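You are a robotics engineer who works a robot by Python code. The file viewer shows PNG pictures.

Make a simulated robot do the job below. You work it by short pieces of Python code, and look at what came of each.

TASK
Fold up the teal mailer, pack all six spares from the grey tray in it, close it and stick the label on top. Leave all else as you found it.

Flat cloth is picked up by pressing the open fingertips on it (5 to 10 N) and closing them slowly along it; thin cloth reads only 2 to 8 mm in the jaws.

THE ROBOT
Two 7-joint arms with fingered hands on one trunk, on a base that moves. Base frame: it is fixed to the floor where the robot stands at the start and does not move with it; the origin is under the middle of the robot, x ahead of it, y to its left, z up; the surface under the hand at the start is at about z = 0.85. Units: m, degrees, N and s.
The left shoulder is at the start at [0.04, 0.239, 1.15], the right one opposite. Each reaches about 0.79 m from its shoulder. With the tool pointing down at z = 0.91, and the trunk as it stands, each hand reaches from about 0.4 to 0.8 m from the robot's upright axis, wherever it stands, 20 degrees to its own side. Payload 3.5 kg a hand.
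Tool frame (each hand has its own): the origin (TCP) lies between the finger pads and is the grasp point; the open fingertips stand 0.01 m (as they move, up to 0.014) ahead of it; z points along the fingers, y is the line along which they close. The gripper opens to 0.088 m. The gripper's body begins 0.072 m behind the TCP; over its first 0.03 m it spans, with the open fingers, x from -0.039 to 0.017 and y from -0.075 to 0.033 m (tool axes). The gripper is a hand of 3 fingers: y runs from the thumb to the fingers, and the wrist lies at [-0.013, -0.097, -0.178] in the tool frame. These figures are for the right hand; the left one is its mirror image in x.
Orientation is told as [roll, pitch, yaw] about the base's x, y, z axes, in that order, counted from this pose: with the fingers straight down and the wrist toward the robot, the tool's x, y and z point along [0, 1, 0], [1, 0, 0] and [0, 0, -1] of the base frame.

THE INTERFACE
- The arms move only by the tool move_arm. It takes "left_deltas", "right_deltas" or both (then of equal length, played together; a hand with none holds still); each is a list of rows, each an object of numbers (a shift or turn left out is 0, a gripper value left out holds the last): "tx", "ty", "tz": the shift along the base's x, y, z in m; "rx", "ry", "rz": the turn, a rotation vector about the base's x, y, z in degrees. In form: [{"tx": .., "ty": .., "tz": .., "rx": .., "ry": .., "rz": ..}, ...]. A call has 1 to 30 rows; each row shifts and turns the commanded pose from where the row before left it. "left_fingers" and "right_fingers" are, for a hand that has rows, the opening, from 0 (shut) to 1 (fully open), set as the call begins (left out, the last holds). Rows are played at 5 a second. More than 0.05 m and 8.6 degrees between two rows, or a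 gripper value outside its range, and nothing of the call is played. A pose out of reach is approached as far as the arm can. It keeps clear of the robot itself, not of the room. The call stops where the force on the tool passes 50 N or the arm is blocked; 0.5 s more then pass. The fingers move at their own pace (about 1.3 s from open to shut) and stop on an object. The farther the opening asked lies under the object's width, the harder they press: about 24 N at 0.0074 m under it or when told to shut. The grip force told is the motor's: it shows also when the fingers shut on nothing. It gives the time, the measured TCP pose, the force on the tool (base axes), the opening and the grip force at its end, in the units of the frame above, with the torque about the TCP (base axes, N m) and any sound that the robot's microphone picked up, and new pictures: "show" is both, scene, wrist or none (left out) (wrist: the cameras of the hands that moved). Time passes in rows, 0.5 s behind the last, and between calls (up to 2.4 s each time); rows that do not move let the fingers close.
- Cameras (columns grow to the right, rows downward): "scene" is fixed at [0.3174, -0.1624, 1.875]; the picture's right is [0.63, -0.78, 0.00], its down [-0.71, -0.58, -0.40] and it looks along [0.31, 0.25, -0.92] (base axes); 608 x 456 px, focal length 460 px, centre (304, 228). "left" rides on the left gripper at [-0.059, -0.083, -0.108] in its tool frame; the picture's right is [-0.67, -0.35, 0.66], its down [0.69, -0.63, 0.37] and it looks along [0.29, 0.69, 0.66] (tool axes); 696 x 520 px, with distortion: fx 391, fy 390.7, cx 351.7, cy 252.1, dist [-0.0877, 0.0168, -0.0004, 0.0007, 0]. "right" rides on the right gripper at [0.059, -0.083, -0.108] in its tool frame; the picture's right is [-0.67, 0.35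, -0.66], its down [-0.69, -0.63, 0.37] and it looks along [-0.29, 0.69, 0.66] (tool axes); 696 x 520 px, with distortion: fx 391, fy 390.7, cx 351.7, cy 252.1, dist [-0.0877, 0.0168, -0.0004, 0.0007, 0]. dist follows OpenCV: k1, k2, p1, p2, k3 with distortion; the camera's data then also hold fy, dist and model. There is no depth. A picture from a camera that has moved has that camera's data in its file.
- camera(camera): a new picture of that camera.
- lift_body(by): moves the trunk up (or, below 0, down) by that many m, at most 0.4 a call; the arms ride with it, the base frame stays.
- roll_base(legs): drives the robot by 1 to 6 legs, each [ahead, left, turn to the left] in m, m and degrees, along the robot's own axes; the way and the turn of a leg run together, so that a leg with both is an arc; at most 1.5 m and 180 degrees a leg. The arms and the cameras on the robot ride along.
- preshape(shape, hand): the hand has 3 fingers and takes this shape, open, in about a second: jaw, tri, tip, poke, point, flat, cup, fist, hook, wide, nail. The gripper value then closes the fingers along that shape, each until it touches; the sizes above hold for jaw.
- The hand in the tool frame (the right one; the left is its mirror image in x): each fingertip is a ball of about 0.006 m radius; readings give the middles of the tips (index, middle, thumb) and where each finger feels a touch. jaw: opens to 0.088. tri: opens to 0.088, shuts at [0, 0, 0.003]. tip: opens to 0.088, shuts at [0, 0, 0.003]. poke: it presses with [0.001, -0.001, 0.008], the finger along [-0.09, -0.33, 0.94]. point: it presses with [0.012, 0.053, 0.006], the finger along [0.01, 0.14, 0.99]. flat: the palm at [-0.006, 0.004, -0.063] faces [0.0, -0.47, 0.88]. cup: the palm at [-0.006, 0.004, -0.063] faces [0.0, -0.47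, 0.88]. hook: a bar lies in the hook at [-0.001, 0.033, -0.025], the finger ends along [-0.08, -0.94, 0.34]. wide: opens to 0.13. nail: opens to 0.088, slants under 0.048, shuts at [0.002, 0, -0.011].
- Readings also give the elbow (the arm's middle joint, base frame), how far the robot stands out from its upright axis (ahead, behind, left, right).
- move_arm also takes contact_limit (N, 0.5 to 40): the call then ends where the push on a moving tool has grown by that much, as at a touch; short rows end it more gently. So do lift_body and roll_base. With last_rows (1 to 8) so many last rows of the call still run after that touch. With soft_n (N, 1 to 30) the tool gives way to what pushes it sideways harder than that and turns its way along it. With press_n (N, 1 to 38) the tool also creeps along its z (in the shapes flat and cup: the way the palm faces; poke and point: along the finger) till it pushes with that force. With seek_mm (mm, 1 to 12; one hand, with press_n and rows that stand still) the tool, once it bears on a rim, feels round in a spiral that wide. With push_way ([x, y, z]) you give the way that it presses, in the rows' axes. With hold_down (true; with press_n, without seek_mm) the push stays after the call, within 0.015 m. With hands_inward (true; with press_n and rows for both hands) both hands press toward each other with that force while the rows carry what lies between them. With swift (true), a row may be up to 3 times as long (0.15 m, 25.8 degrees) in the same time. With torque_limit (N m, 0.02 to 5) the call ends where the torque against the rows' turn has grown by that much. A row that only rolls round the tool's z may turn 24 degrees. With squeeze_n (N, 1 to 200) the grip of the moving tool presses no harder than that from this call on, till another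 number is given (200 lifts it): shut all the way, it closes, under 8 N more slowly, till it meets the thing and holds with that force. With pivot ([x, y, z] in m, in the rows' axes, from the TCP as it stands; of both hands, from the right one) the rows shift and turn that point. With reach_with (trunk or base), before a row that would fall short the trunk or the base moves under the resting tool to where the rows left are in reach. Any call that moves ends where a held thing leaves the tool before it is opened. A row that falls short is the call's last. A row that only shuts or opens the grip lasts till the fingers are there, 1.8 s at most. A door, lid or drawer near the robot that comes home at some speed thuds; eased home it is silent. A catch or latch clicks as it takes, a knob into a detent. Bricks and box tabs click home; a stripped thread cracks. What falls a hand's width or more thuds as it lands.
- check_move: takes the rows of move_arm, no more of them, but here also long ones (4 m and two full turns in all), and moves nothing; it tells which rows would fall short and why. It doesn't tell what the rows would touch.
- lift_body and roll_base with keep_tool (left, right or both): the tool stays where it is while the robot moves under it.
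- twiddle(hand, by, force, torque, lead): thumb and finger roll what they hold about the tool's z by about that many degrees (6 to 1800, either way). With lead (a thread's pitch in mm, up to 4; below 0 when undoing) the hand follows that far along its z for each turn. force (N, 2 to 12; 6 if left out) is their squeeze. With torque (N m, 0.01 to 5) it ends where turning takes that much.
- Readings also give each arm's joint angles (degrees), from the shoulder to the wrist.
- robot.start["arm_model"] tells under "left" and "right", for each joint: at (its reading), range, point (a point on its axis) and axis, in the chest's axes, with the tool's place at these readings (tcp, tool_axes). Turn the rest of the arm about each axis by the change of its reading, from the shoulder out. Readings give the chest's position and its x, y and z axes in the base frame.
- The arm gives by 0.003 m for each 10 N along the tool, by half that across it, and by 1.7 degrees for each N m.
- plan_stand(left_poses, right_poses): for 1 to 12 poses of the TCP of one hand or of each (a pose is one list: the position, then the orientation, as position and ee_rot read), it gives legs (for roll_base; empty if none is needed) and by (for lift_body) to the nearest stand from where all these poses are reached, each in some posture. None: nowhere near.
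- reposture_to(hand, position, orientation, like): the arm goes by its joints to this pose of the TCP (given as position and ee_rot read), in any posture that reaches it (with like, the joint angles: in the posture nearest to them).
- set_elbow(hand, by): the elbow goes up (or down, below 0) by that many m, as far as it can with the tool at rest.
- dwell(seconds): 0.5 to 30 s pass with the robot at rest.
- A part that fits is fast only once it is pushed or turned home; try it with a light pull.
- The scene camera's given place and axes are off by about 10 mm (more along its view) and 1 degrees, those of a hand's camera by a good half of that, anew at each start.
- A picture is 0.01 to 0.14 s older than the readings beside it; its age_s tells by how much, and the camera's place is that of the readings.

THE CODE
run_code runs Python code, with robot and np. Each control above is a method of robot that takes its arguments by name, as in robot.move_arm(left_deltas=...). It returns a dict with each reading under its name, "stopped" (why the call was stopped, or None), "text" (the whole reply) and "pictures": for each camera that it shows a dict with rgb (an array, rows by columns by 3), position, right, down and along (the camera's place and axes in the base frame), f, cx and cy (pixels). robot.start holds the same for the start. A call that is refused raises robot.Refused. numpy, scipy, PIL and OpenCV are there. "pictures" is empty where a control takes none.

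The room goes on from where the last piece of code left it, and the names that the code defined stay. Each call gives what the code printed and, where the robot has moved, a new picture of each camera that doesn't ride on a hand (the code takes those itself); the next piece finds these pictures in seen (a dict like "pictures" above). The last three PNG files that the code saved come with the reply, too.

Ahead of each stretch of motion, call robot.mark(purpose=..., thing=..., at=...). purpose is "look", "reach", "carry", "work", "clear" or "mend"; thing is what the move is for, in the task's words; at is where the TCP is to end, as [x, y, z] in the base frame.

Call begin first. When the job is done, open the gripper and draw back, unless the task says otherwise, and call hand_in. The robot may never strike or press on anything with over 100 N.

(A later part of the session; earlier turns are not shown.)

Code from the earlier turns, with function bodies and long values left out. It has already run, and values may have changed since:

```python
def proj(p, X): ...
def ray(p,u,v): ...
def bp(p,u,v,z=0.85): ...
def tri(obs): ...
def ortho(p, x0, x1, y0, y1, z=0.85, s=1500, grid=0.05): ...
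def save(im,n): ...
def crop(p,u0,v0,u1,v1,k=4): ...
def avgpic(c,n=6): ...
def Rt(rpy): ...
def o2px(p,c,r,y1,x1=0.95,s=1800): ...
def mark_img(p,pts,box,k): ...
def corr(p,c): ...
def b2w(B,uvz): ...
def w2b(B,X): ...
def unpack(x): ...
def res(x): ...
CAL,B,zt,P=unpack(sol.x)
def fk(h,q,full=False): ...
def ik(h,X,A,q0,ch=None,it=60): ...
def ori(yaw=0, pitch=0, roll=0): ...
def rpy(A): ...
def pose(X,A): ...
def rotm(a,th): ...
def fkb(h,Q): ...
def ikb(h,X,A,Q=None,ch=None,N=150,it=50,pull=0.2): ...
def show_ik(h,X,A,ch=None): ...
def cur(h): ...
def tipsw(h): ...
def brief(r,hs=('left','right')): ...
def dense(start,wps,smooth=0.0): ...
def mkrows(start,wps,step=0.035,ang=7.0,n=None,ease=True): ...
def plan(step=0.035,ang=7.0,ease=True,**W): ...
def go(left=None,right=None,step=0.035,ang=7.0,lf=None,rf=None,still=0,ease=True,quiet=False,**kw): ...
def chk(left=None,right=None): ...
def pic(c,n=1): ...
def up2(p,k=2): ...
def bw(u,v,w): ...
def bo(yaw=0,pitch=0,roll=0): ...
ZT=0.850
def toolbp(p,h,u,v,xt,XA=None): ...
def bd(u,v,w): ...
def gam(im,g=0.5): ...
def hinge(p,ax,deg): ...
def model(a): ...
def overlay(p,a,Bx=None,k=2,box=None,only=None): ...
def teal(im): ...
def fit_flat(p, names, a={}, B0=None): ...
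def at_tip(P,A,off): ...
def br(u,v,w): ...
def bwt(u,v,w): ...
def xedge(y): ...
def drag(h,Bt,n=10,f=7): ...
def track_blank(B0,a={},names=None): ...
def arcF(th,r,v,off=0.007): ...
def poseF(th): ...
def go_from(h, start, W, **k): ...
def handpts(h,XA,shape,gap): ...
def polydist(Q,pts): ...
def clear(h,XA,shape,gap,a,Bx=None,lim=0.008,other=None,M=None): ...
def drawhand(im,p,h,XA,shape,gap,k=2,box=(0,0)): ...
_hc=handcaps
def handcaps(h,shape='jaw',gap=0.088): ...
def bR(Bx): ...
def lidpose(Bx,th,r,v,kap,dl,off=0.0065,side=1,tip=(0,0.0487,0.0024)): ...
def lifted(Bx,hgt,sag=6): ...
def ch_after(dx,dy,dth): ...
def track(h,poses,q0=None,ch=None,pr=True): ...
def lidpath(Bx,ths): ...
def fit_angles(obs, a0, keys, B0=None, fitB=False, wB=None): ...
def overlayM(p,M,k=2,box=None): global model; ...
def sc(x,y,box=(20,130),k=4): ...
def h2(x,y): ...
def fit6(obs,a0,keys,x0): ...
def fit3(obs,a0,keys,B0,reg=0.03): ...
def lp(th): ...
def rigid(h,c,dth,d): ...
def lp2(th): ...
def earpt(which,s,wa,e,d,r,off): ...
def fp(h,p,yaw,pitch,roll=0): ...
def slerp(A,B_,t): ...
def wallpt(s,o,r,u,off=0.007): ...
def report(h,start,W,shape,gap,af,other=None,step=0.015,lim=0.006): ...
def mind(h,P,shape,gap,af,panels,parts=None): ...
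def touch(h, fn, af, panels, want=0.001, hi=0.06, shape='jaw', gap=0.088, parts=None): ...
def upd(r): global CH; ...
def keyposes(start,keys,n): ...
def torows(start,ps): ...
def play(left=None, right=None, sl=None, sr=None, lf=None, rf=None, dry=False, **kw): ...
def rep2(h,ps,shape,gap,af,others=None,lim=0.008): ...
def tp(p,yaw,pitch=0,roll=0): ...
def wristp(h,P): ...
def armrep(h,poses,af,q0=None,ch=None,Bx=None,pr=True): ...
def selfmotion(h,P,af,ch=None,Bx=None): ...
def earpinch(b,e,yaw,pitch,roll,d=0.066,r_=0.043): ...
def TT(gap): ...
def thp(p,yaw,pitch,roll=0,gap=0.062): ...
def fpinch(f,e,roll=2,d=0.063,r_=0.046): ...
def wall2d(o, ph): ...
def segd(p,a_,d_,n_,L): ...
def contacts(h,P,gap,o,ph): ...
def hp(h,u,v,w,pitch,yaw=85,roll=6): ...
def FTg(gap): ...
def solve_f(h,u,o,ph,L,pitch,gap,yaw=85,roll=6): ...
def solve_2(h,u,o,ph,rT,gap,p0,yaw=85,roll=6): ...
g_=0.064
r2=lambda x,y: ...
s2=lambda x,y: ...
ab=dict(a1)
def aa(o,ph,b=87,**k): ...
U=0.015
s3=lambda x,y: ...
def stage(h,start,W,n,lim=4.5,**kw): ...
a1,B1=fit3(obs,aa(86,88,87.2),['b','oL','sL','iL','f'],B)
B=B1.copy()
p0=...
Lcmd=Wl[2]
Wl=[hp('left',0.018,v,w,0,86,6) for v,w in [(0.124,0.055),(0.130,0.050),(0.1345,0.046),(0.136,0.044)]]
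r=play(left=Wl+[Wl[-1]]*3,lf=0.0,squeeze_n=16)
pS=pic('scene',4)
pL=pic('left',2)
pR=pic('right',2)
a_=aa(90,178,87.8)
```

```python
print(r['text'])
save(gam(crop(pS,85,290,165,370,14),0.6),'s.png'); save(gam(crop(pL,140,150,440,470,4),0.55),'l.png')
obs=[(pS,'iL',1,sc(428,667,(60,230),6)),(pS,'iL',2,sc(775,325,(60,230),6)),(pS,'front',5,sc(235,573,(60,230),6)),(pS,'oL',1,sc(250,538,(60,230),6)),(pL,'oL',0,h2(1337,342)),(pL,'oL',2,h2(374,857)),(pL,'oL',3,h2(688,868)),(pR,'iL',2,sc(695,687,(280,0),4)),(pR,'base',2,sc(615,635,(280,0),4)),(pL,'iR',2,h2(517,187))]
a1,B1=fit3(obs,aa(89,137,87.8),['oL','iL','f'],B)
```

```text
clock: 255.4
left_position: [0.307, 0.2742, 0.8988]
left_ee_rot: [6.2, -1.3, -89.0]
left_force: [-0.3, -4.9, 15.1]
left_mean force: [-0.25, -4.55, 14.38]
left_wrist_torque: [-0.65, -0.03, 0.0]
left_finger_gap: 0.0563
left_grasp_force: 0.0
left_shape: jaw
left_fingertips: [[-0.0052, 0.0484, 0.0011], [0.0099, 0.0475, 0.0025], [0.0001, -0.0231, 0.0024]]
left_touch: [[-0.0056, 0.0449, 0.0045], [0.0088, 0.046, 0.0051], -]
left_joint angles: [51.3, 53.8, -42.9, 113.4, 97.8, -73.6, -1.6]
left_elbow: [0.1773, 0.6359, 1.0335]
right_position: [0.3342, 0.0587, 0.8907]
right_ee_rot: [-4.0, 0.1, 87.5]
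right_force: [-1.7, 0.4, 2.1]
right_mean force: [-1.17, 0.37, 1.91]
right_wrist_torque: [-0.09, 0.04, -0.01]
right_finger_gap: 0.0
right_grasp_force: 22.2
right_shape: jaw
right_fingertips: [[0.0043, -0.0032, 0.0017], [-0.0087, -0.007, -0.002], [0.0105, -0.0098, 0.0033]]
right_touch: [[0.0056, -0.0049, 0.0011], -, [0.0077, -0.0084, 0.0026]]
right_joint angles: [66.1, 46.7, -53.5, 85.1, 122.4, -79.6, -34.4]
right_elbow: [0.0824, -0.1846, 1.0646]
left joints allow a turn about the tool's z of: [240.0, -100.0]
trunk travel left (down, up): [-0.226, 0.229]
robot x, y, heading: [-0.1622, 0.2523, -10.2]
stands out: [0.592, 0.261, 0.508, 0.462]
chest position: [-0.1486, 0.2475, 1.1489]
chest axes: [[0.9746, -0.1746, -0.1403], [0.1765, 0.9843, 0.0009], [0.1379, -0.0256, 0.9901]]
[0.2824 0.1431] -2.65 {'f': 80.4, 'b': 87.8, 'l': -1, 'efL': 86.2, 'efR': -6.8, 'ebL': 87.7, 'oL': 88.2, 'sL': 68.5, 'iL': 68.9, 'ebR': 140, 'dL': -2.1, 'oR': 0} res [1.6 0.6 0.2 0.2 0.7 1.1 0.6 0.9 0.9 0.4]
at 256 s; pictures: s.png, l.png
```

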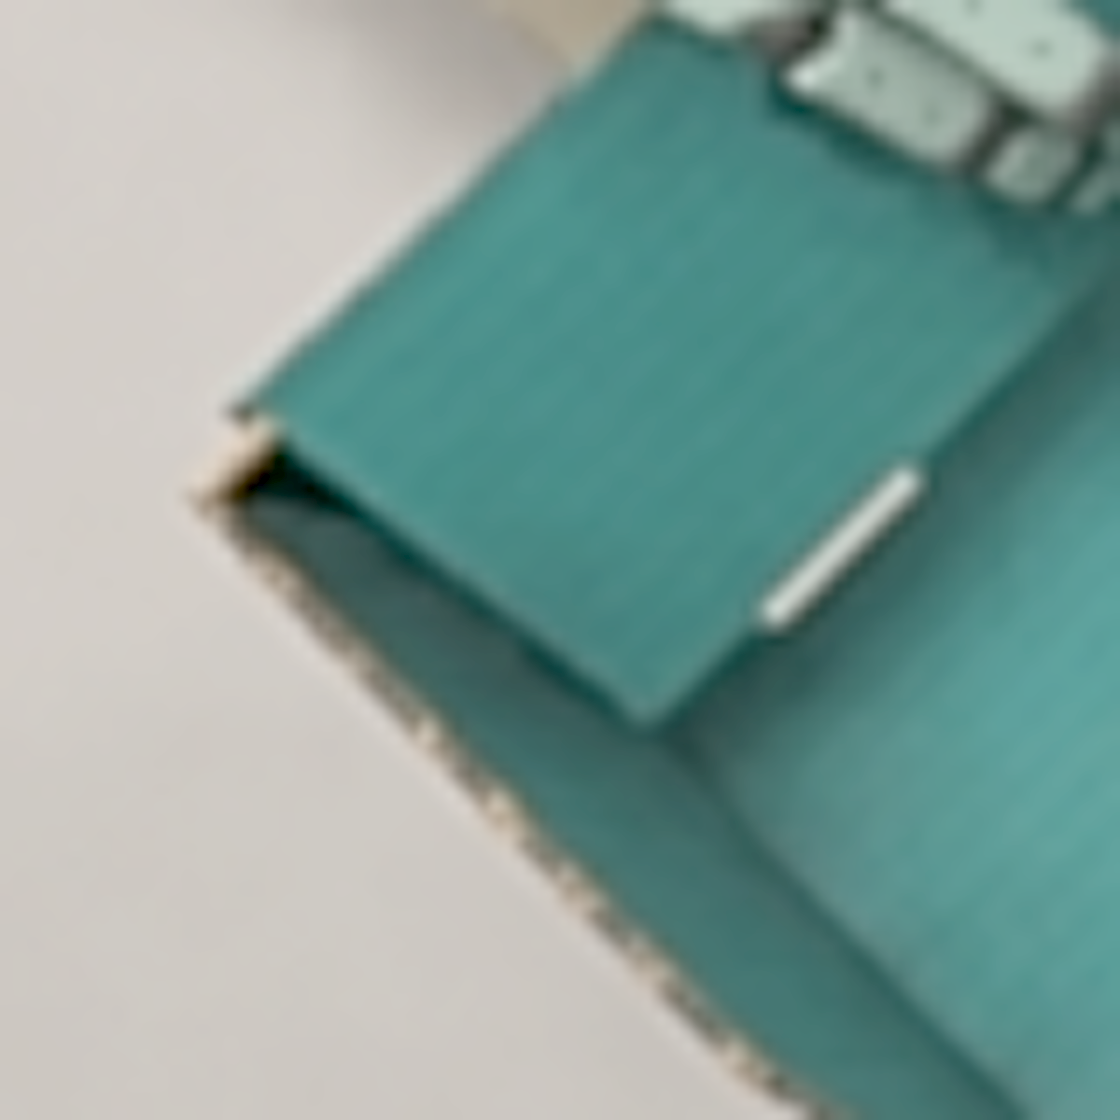

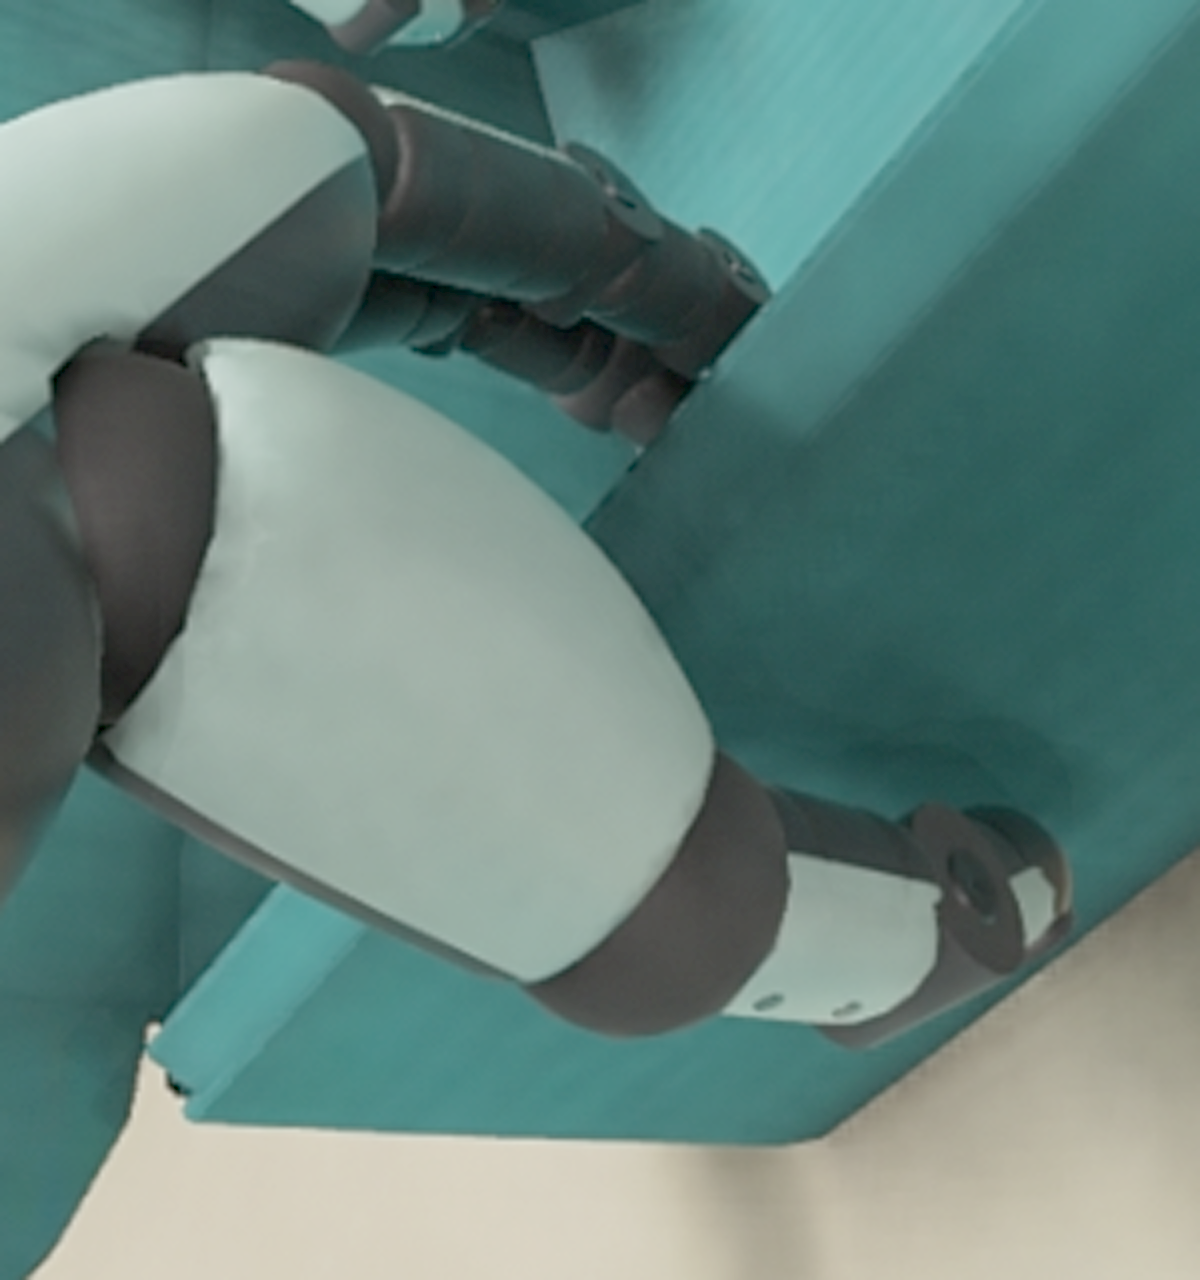

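```python
B=B1.copy(); ab.update(f=80.4,oL=88.2,sL=60,iL=77)
BR=B+np.array([0,-0.006,0])
X,A=cur('right'); print(w2b(B,X))
W1=[(bw(0.042,-0.108,0.043),bo(90,0,-2)),(bw(0.036,-0.125,0.07),bo(85,0,-2)),(bw(0.02,-0.13,0.115),bo(70,0,0))]
W2=[(bw(-0.045,-0.135,0.115),bo(-15,-5,0))]
a_=dict(ab,ebR=80,b=84)
report('right',cur('right'),W1,'jaw',0.088,a_,other=('left',cur('left'),'jaw',0.056))
armrep('right',W1+W2+[(bw(-0.045,-0.135,0.065),bo(-15,-5,0))],a_)
chk(right=W1+W2)
```

```text
[ 0.0556085  -0.08192507  0.8907    ]
  rows 8 {'thm/ebR': (-8, 1), 'ttip/ebR': (-5, 0)}
   [0.319 0.033 0.893] [ 64  50 -52  86 126 -83 -35] err 0.0 mar 38 elb [ 0.07 -0.2   1.07] dR 22 table 175
   [0.313 0.017 0.92 ] [ 64  55 -50  91 126 -82 -29] err 0.0 mar 38 elb [ 0.06 -0.22  1.08] dR 43 table 200
   [0.296 0.012 0.965] [ 66  63 -49 102 122 -76  -8] err 0.0 mar 42 elb [ 0.04 -0.24  1.11] dR 93 table 245
   [0.231 0.01  0.965] [  74   65  -65  140   82 -116  135] err 0.0 mar 4 elb [ 0.04 -0.24  1.14] front 165 table 275
   [0.231 0.01  0.915] [  67   62  -68  138   70 -113  133] err 0.0 mar 6 elb [ 0.04 -0.24  1.1 ] front 117 table 231
every row is in reach
right fingertips at the last pose, as now bent (base frame): [[0.23, 0.016, 0.963], [0.222, 0.005, 0.966], [0.225, 0.024, 0.96]]
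at 257 s; pictures: scene
```

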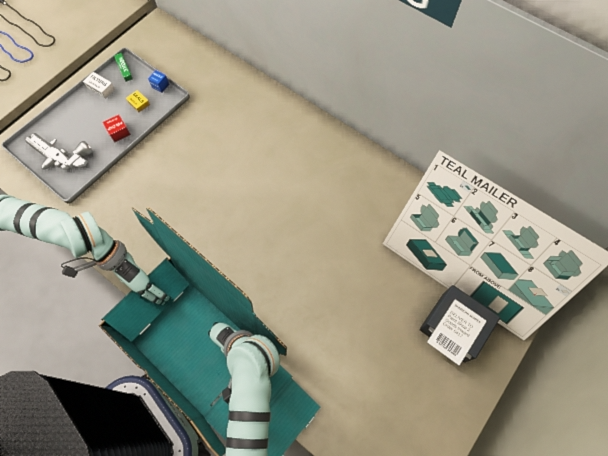

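```python
W1=[(bw(0.044,-0.112,0.043),bo(90,0,-2)),(bw(0.038,-0.128,0.07),bo(85,0,-2)),(bw(0.015,-0.132,0.115),bo(65,0,0))]
robot.mark(purpose='clear',thing='teal mailer right back ear',at=W1[-1][0].tolist())
r=go(right=W1,step=0.018,ang=6,rf=1.0); print(r['left_force'],r['left_fingertips'])
pS=pic('scene',4);pL=pic('left',2);pR=pic('right',2)
a_=dict(ab,ebR=80,b=87.8)
save(overlay(pS,a_,B,4,(60,150,360,440)),'s.png'); save(overlay(pL,a_,B,2),'l.png'); save(overlay(pR,a_,B,2),'r.png')
```

```text
t 259.5 stopped: None
  right [0.2917, 0.0106, 0.9642] [-0.1, -0.2, 62.3] F [-0.4, 0.0, 0.7] gap 0.082 grip 0.0 q [66, 66, -51, 106, 118, -71, -3]
  | left_touch: [[-0.0039, 0.045, 0.0046], [0.0084, 0.0444, 0.0044], [-0.0004, -0.0092, 0.0018]]
  | right joints allow a turn about the tool's z of: [120.0, -70.0]
   miss right [ 0.4  0.  -0.8] 0.2
[-0.2, -6.6, 13.6] [[-0.0043, 0.0465, 0.0014], [0.0102, 0.0473, 0.0022], [0.0009, -0.0151, 0.0013]]
at 260 s; pictures: scene, s.png, l.png, r.png
```

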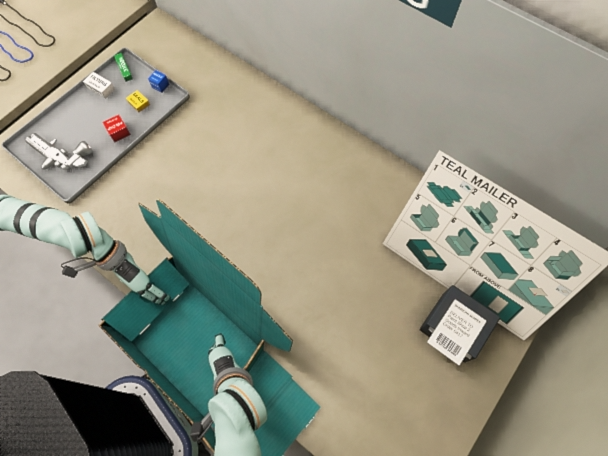

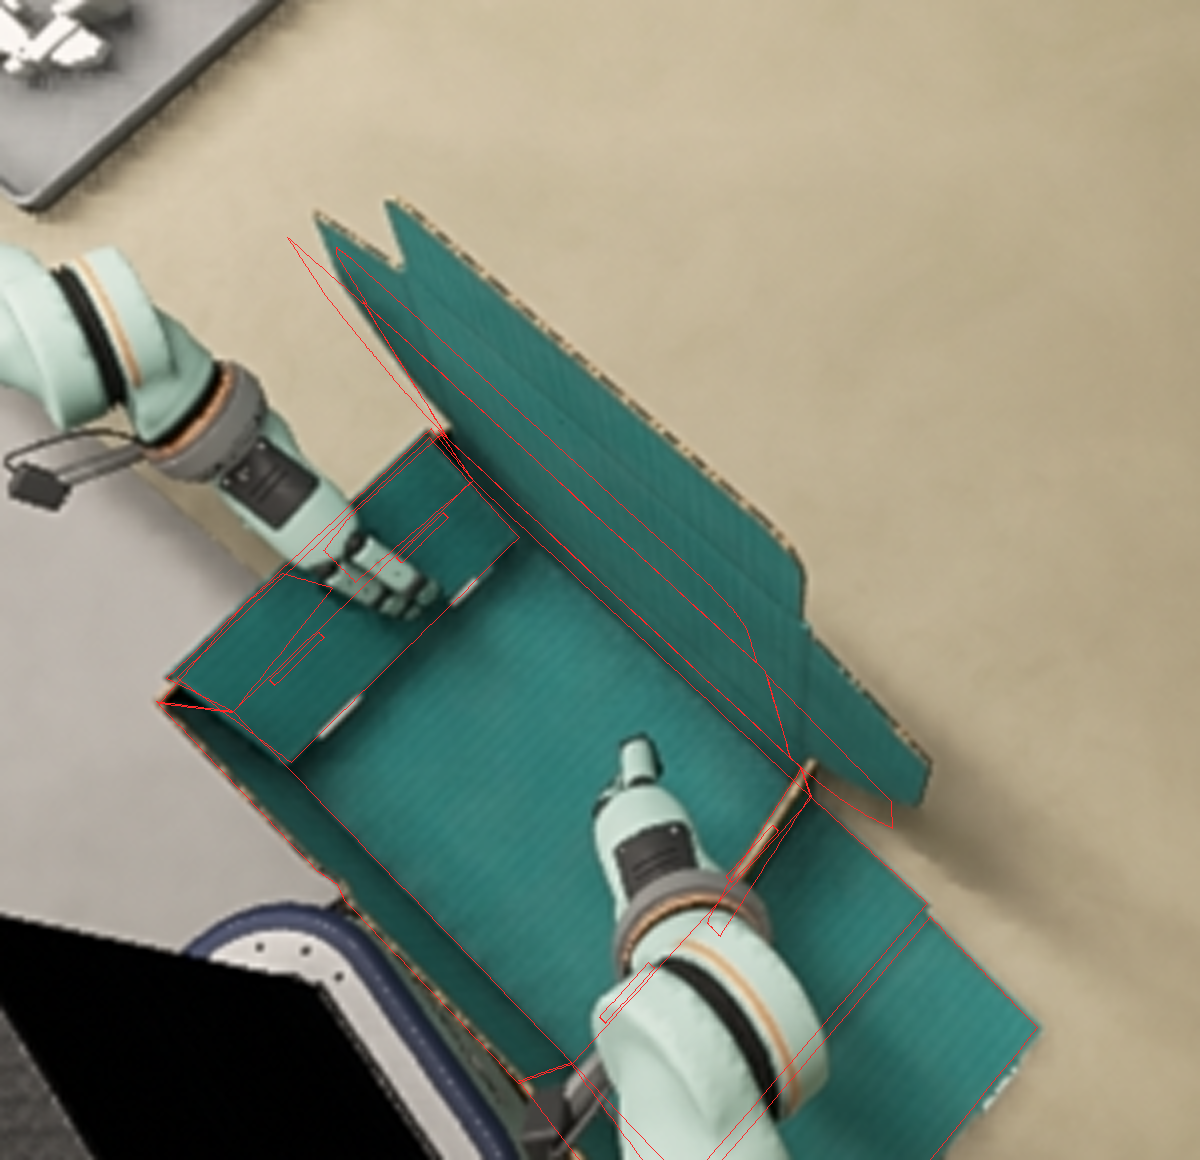

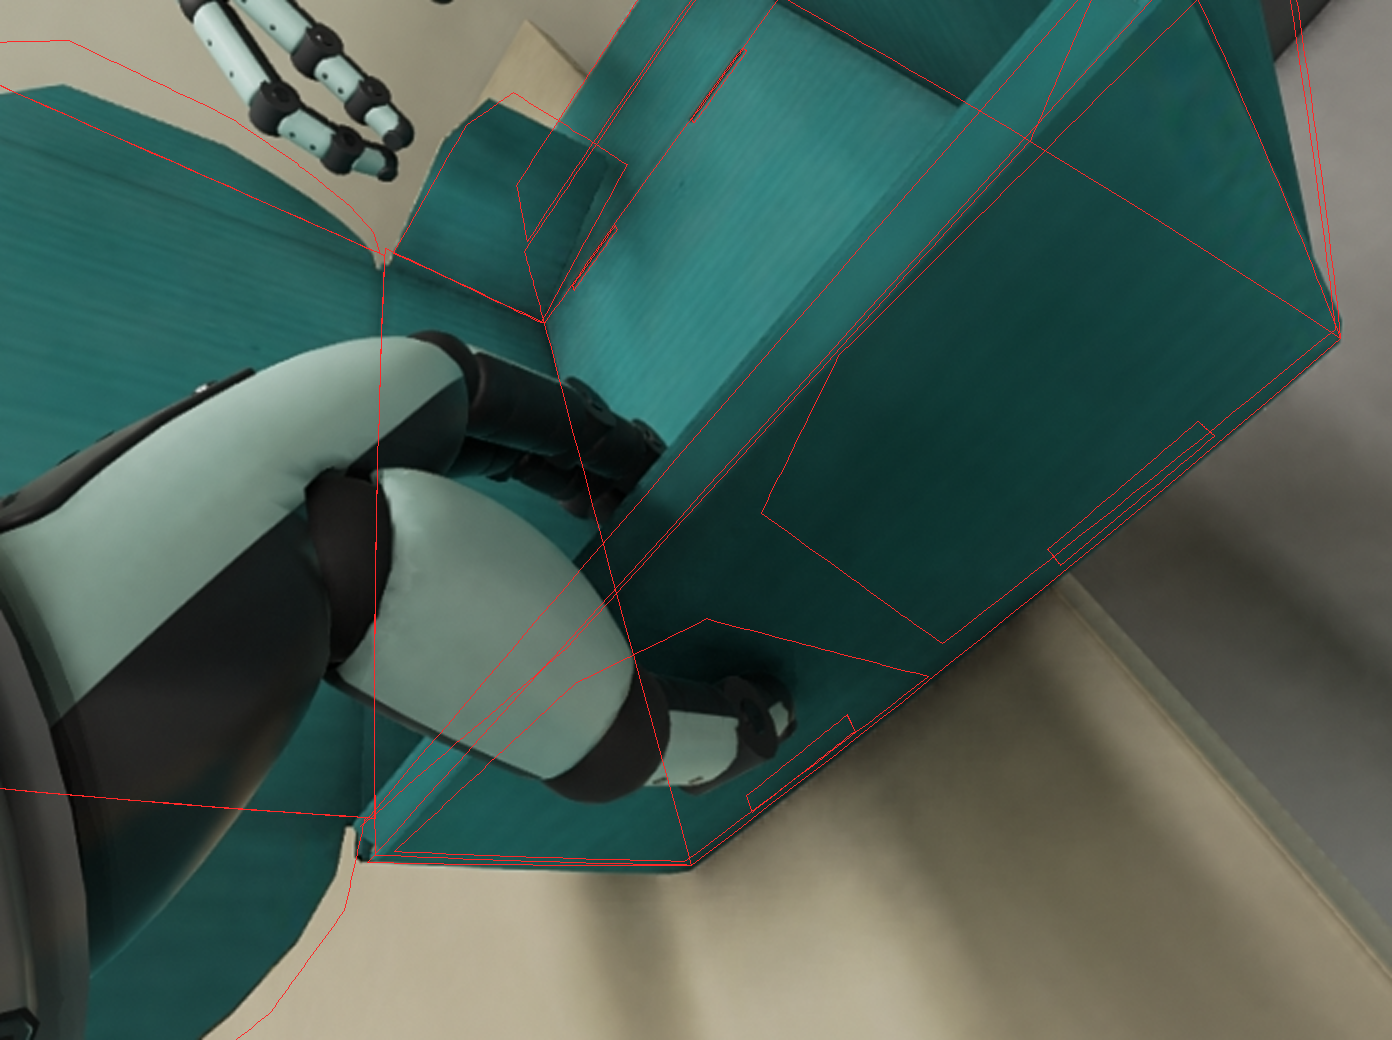

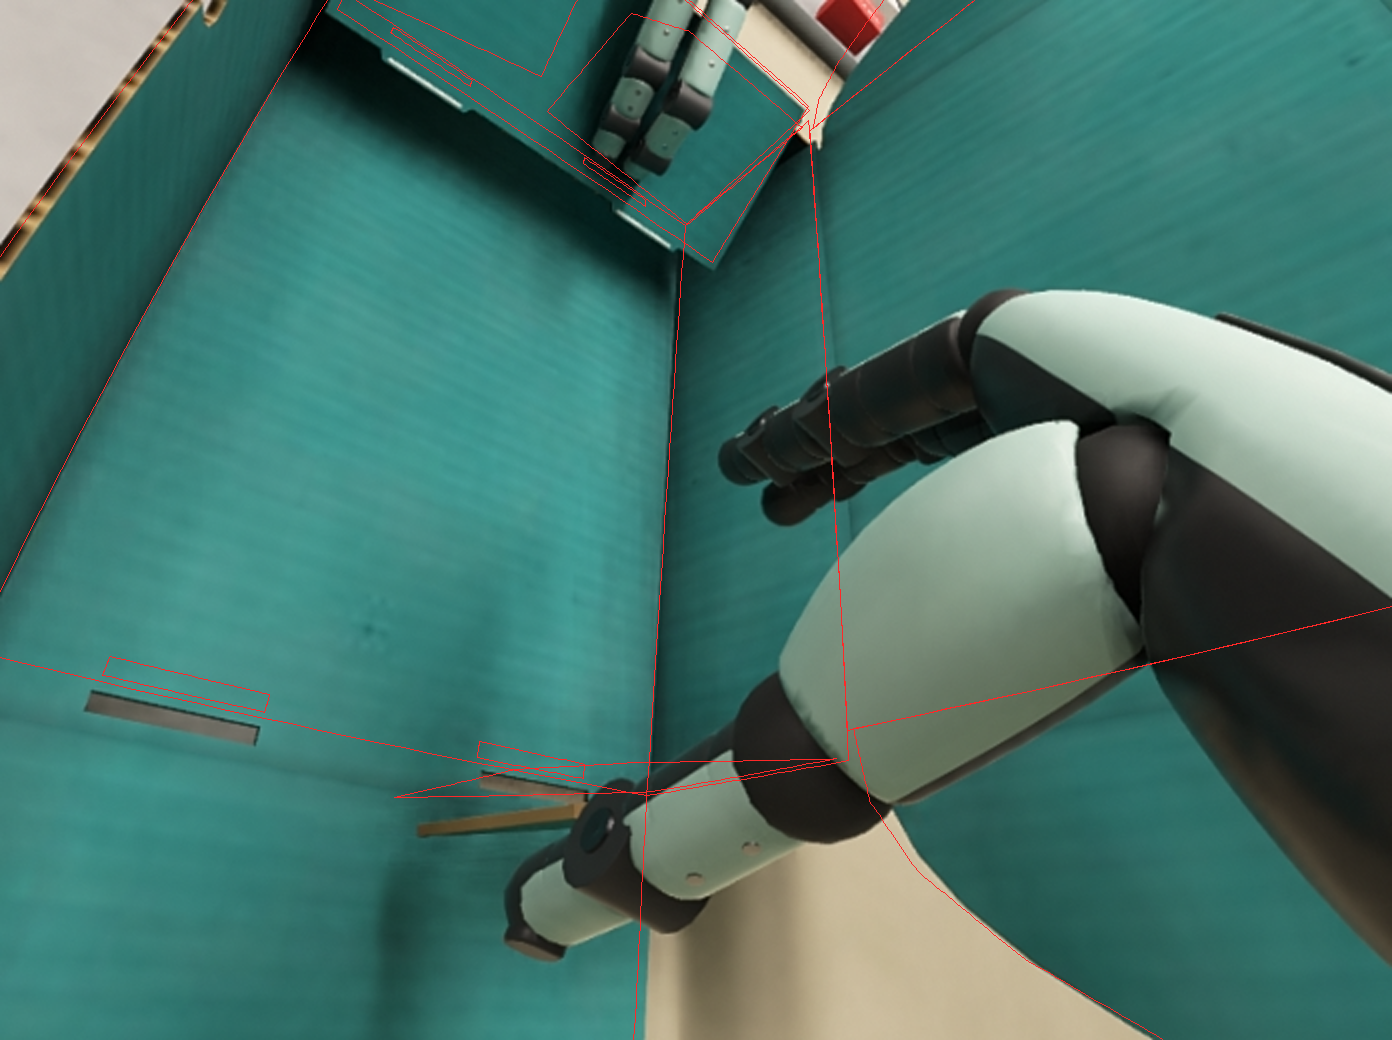

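```python
obs=[(pL,'back',1,h2(384,266)),(pL,'ebR',2,h2(490,98)),(pL,'ebR',3,h2(443,140)),(pS,'back',2,s3(449,427)),(pS,'back',1,s3(815,762)),(pS,'dL',5,s3(316,212)),(pS,'front',5,s3(157,702)),(pL,'oL',0,h2(1340,338)),(pL,'oL',3,h2(690,866)),(pS,'iR',2,s3(1040,1027))]
a1,B1=fit3(obs,dict(ab,ebR=80,b=84,l=-2),['b','l','ebR','f'],B)
obsR=[(pR,'slot0R',0,h2(92,690)),(pR,'slot0R',1,h2(259,727)),(pR,'slot0R',2,h2(255,745)),(pR,'slot0R',3,h2(85,711)),(pR,'slot1R',0,h2(482,771)),(pR,'slot1R',1,h2(588,790)),(pR,'ebR',2,h2(418,830)),(pR,'front',3,h2(212,10))]
a2,BR=fit3(obsR,a1,['ebR','f'],B)
save(overlay(pR,a2,BR,2),'r.png')
# right fingertips seen by the left camera
T=tipsw('right'); print(T, (proj(pL,np.array(T))+.5)*2)
```

```text
[0.2825 0.1425] -2.54 {'f': 80.7, 'b': 82.6, 'l': -0.3, 'efL': 86.2, 'efR': -6.8, 'ebL': 87.7, 'oL': 88.2, 'sL': 60, 'iL': 77, 'ebR': 86.2, 'dL': -2.1, 'oR': 0} res [0.9 0.4 0.7 1.4 1.2 0.6 0.  0.4 0.5 0.4]
[0.2864 0.1323] -6.62 {'f': 77.1, 'b': 82.6, 'l': -0.3, 'efL': 86.2, 'efR': -6.8, 'ebL': 87.7, 'oL': 88.2, 'sL': 60, 'iL': 77, 'ebR': 78.8, 'dL': -2.1, 'oR': 0} res [ 2.3  2.8  3.2  2.6  3.8  3.3 16.3  0.1]
[[ 0.30932416  0.05534514  0.9615578 ]
 [ 0.32338194  0.04920691  0.96158834]
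 [ 0.26734245 -0.03364566  0.96332198]] [[391.28161534 129.46221276]
 [373.13454187 158.50614868]
 [433.94680792 -17.93941839]]
at 260 s; pictures: r.png
```

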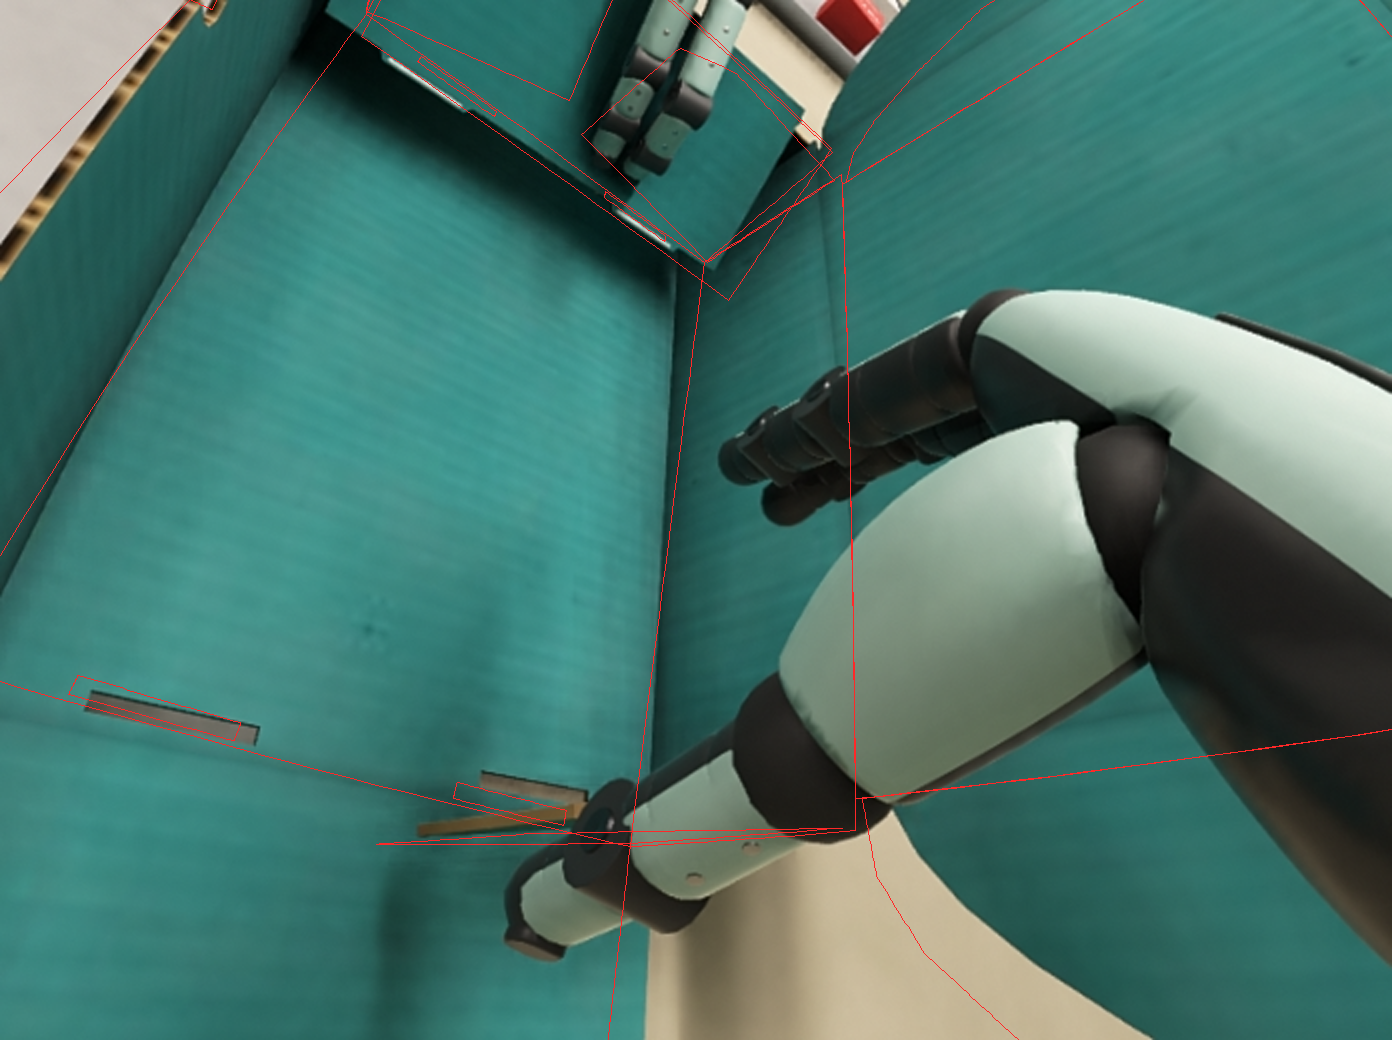

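```python
print(CAL)
obsR=[(pR,'slot0R',0,h2(92,690)),(pR,'slot0R',1,h2(259,727)),(pR,'slot0R',2,h2(255,745)),(pR,'slot0R',3,h2(85,711)),(pR,'slot1R',0,h2(482,771)),(pR,'slot1R',1,h2(588,790)),(pR,'ebR',1,h2(418,830)),(pR,'front',3,h2(212,10)),(pR,'back',2,h2(818,143)),(pR,'iL',2,h2(715,268))]
a2,BR=fit3(obsR,a1,['ebR','f','b','iL'],B)
save(overlay(pR,a2,BR,2),'r.png')
for nm,uv in [('slot0 in',(92,690)),('slot0 in2',(259,727)),('slot0 out',(85,711)),('crease',(0,712)),('crease',(420,790))]:
    print(nm,w2b(B1,bp(pR,*h2(*uv),ZT+0.002)).round(4))
for nm,uv in [('slot',(744,50)),('slot',(691,123)),('iR2',(517,187))]: print('L',nm,w2b(B1,bp(pL,*h2(*uv),ZT+0.002)).round(4))
for nm,uv in [('iR2',(1040,1027)),('oR2',(930,908))]: print('S',nm,w2b(B1,bp(pS,*s3(*uv),ZT+0.002)).round(4))
```

```text
{'left': array([-0.00104904,  0.00223972, -0.00068319,  0.00269194, -0.01109148,
       -0.01078379]), 'right': array([ 0.00012166,  0.00489766,  0.00303174, -0.00116793, -0.00375352,
        0.00133844]), 'scene': array([ 0.00318879,  0.00353889, -0.02376615, -0.00550984, -0.00458486,
        0.00410873])}
[0.2806 0.1355] -1.99 {'f': 82.7, 'b': 79.0, 'l': -0.3, 'efL': 86.2, 'efR': -6.8, 'ebL': 87.7, 'oL': 88.2, 'sL': 60, 'iL': 72.3, 'ebR': 79.3, 'dL': -2.1, 'oR': 0} res [0.5 0.2 0.2 0.5 1.1 0.9 0.3 1.5 0.5 0.4]
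slot0 in [-0.0672 -0.1407  0.852 ]
slot0 in2 [-0.0302 -0.1409  0.852 ]
slot0 out [-0.0669 -0.1455  0.852 ]
crease [-0.0819 -0.1493  0.852 ]
crease [ 0.014  -0.1487  0.852 ]
L slot [-0.0659 -0.1337  0.852 ]
L slot [-0.0288 -0.1334  0.852 ]
L iR2 [ 0.0829 -0.3045  0.852 ]
S iR2 [ 0.0845 -0.3111  0.852 ]
S oR2 [ 0.0907 -0.2273  0.852 ]
at 260 s; pictures: r.png
```

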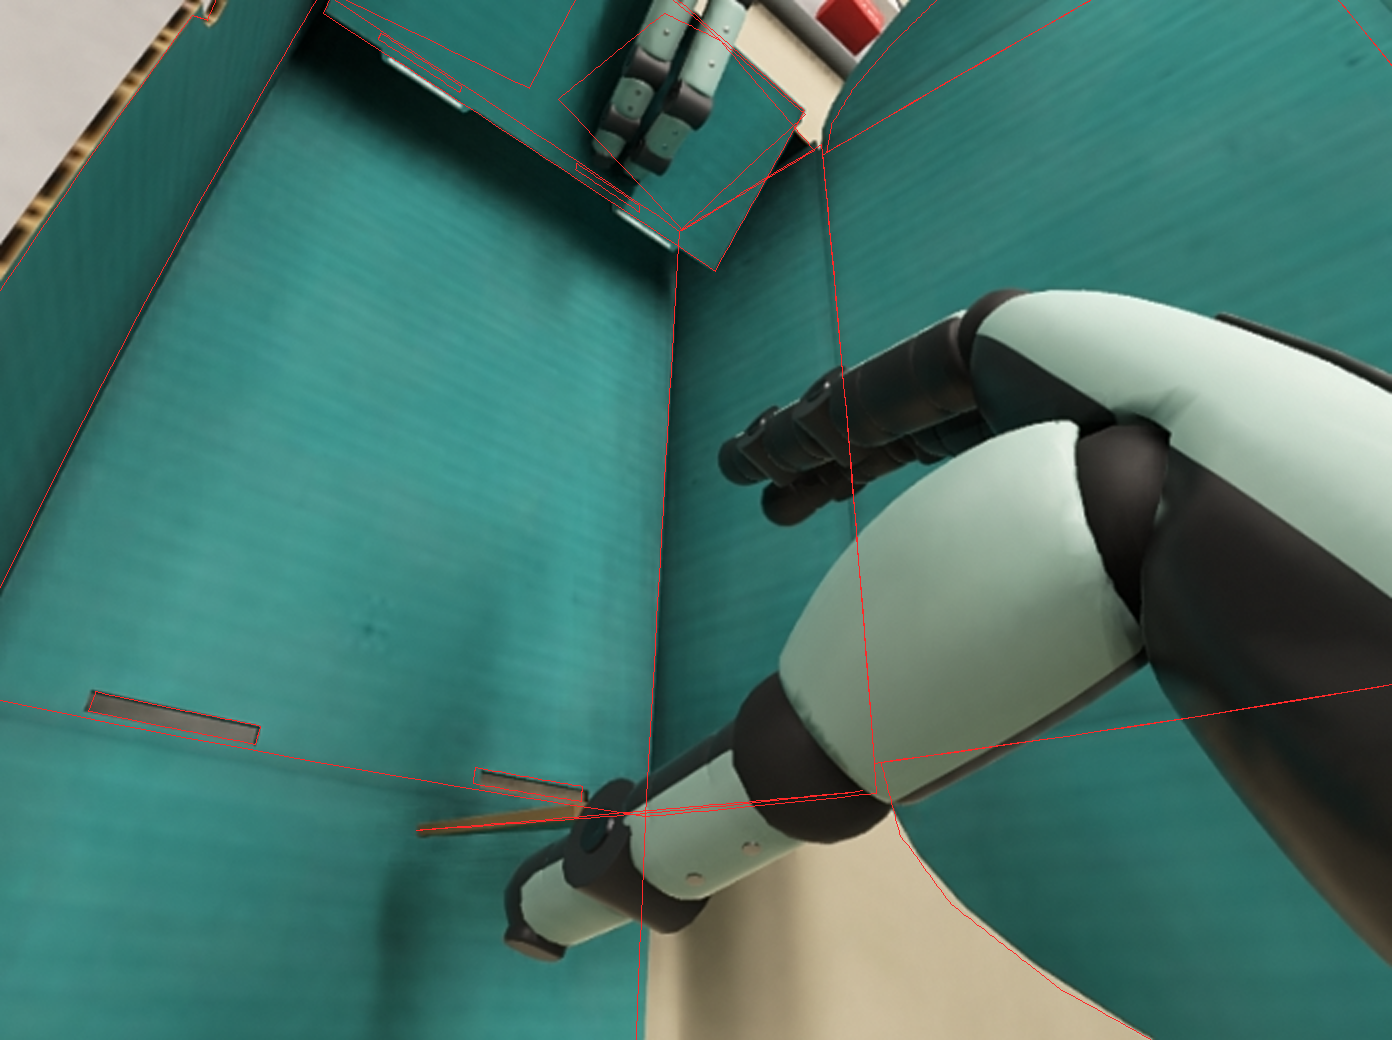

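```python
print((proj(pR,np.array(tipsw('right')))+.5)*2)
B=B1.copy(); ab.update(b=81,f=80.7,ebR=81,l=-0.3)
robot.mark(purpose='reach',thing='teal mailer front wall and right back ear',at=bw(-0.045,-0.135,0.10).tolist())
r=upd(robot.preshape(shape='wide',hand='right')); brief(r,['right']); print(r['right_fingertips'])
FW=np.array(r['right_fingertips']); FWm=(FW[0]+FW[1])/2
E=b2w(BR,earpt('b',-1,81,81,0.070,0.0725,0)+[0,-0.002,ZT]); print(E,w2b(B,E))
Ah=bo(-14,-3,0); Ph=at_tip(E+[0,0,0.006+0.018],Ah,FWm); print(w2b(B,Ph[0]),'thumb',w2b(B,Ph[0]+Ah@FW[2]))
a_=dict(ab); report('right',cur('right'),[Ph],'jaw',0.13,a_,lim=0.012); armrep('right',[Ph],a_); chk(right=[Ph])
```

```text
[[744.95924127 455.90293734]
 [789.92816568 499.60532644]
 [553.46075761 882.29330974]]
t 260.8 stopped: None
  right [0.2917, 0.0106, 0.9642] [-0.1, -0.2, 62.3] F [0.4, 0.6, 0.7] gap 0.1285 grip 0.1 q [66, 66, -51, 106, 118, -71, -3]
  | left_touch: [[-0.0047, 0.0446, 0.0047], [0.0087, 0.0451, 0.0058], [-0.0002, -0.0086, 0.002]]
[[0.0049, 0.0693, -0.0114], [-0.0096, 0.0702, -0.0095], [0.0002, -0.0702, -0.0124]]
[ 0.30954337 -0.01659493  0.933423  ] [ 0.03404001 -0.15774114  0.933423  ]
[-0.03244619 -0.13874233  0.94333689] thumb [-0.1010489  -0.12143163  0.95204591]
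  rows 10 {'ttip/front': (1, 9), 'ttip/efR': (9, 8), 'mtip/ebR': (7, 7), 'itip/ebR': (4, 9)}
   [0.244 0.005 0.943] [  72   65  -67  136   77 -109  128] err 0.0 mar 8 elb [ 0.04 -0.25  1.13] front 143 table 251
every row is in reach
right fingertips at the last pose, as now bent (base frame): [[0.311, -0.009, 0.959], [0.307, -0.023, 0.957], [0.176, 0.026, 0.952]]
at 261 s; pictures: scene
```

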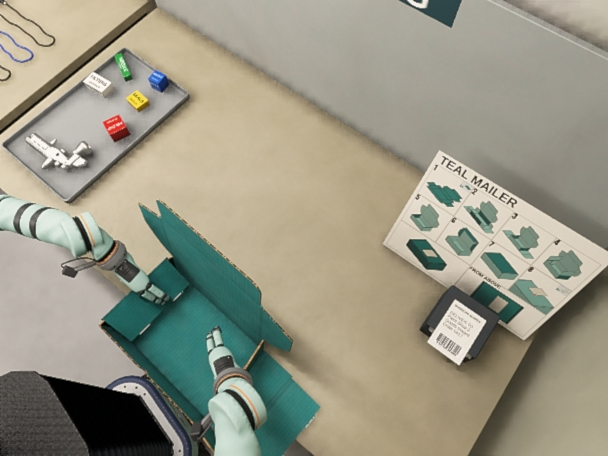

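```python
_hc0=_hc
def _hc(h,shape='jaw',gap=0.088):
    if shape!='wide': return _hc0(h,shape,gap)
    out=[]
    for n,a,b,r_ in _hc0(h,'jaw',gap):
        if n in('itip','idx','mtip','mid','ttip','thm'):
            f=lambda p:p-[0,0,0.013*np.clip((p[2]+0.06)/0.062,0,1)*np.clip((gap-0.07)/0.06,0,1)]; a,b=f(a),f(b)
        out.append((n,a,b,r_))
    return out
E=b2w(BR,earpt('b',-1,81,82,0.075,0.070,0)+[0,-0.001,ZT])
Ah=bo(-14,1,0); Ph=at_tip(E+[0,0,0.006+0.014],Ah,FWm); print(w2b(B,Ph[0]),'thumb',w2b(B,Ph[0]+Ah@FW[2]))
Wr=[((cur('right')[0]+Ph[0])/2+[0,0,0.008],slerp(cur('right')[1],Ah,0.55)),Ph]
report('right',cur('right'),Wr,'wide',0.128,ab,lim=0.012)
robot.mark(purpose='reach',thing='teal mailer front wall and right back ear',at=Ph[0].tolist())
r=go(right=Wr,step=0.03,ang=8); Rcmd=Ph
pS=pic('scene',4);pL=pic('left',2);pR=pic('right',2)
save(overlay(pS,ab,B,4,(60,150,360,440)),'s.png'); save(overlay(pL,ab,B,2),'l.png'); save(overlay(pR,ab,BR,2),'r.png')
```

```text
[-0.03871034 -0.13708537  0.94252548] thumb [-0.10655636 -0.11996333  0.95614876]
  rows 10 {}
t 263.4 stopped: None
  right [0.2379, 0.0089, 0.943] [0.4, 1.1, -16.6] F [-0.6, 0.5, -0.1] gap 0.1293 grip 0.1 q [75, 66, -68, 135, 82, -106, 127]
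  | left_touch: [[-0.0047, 0.0447, 0.0043], [0.0092, 0.0447, 0.0049], [0.0, -0.0088, 0.0013]]
  | right joints allow a turn about the tool's z of: [30.0, -160.0]
   miss right [0.1 1.6 0.5] 0.4
at 263 s; pictures: scene, s.png, l.png, r.png
```

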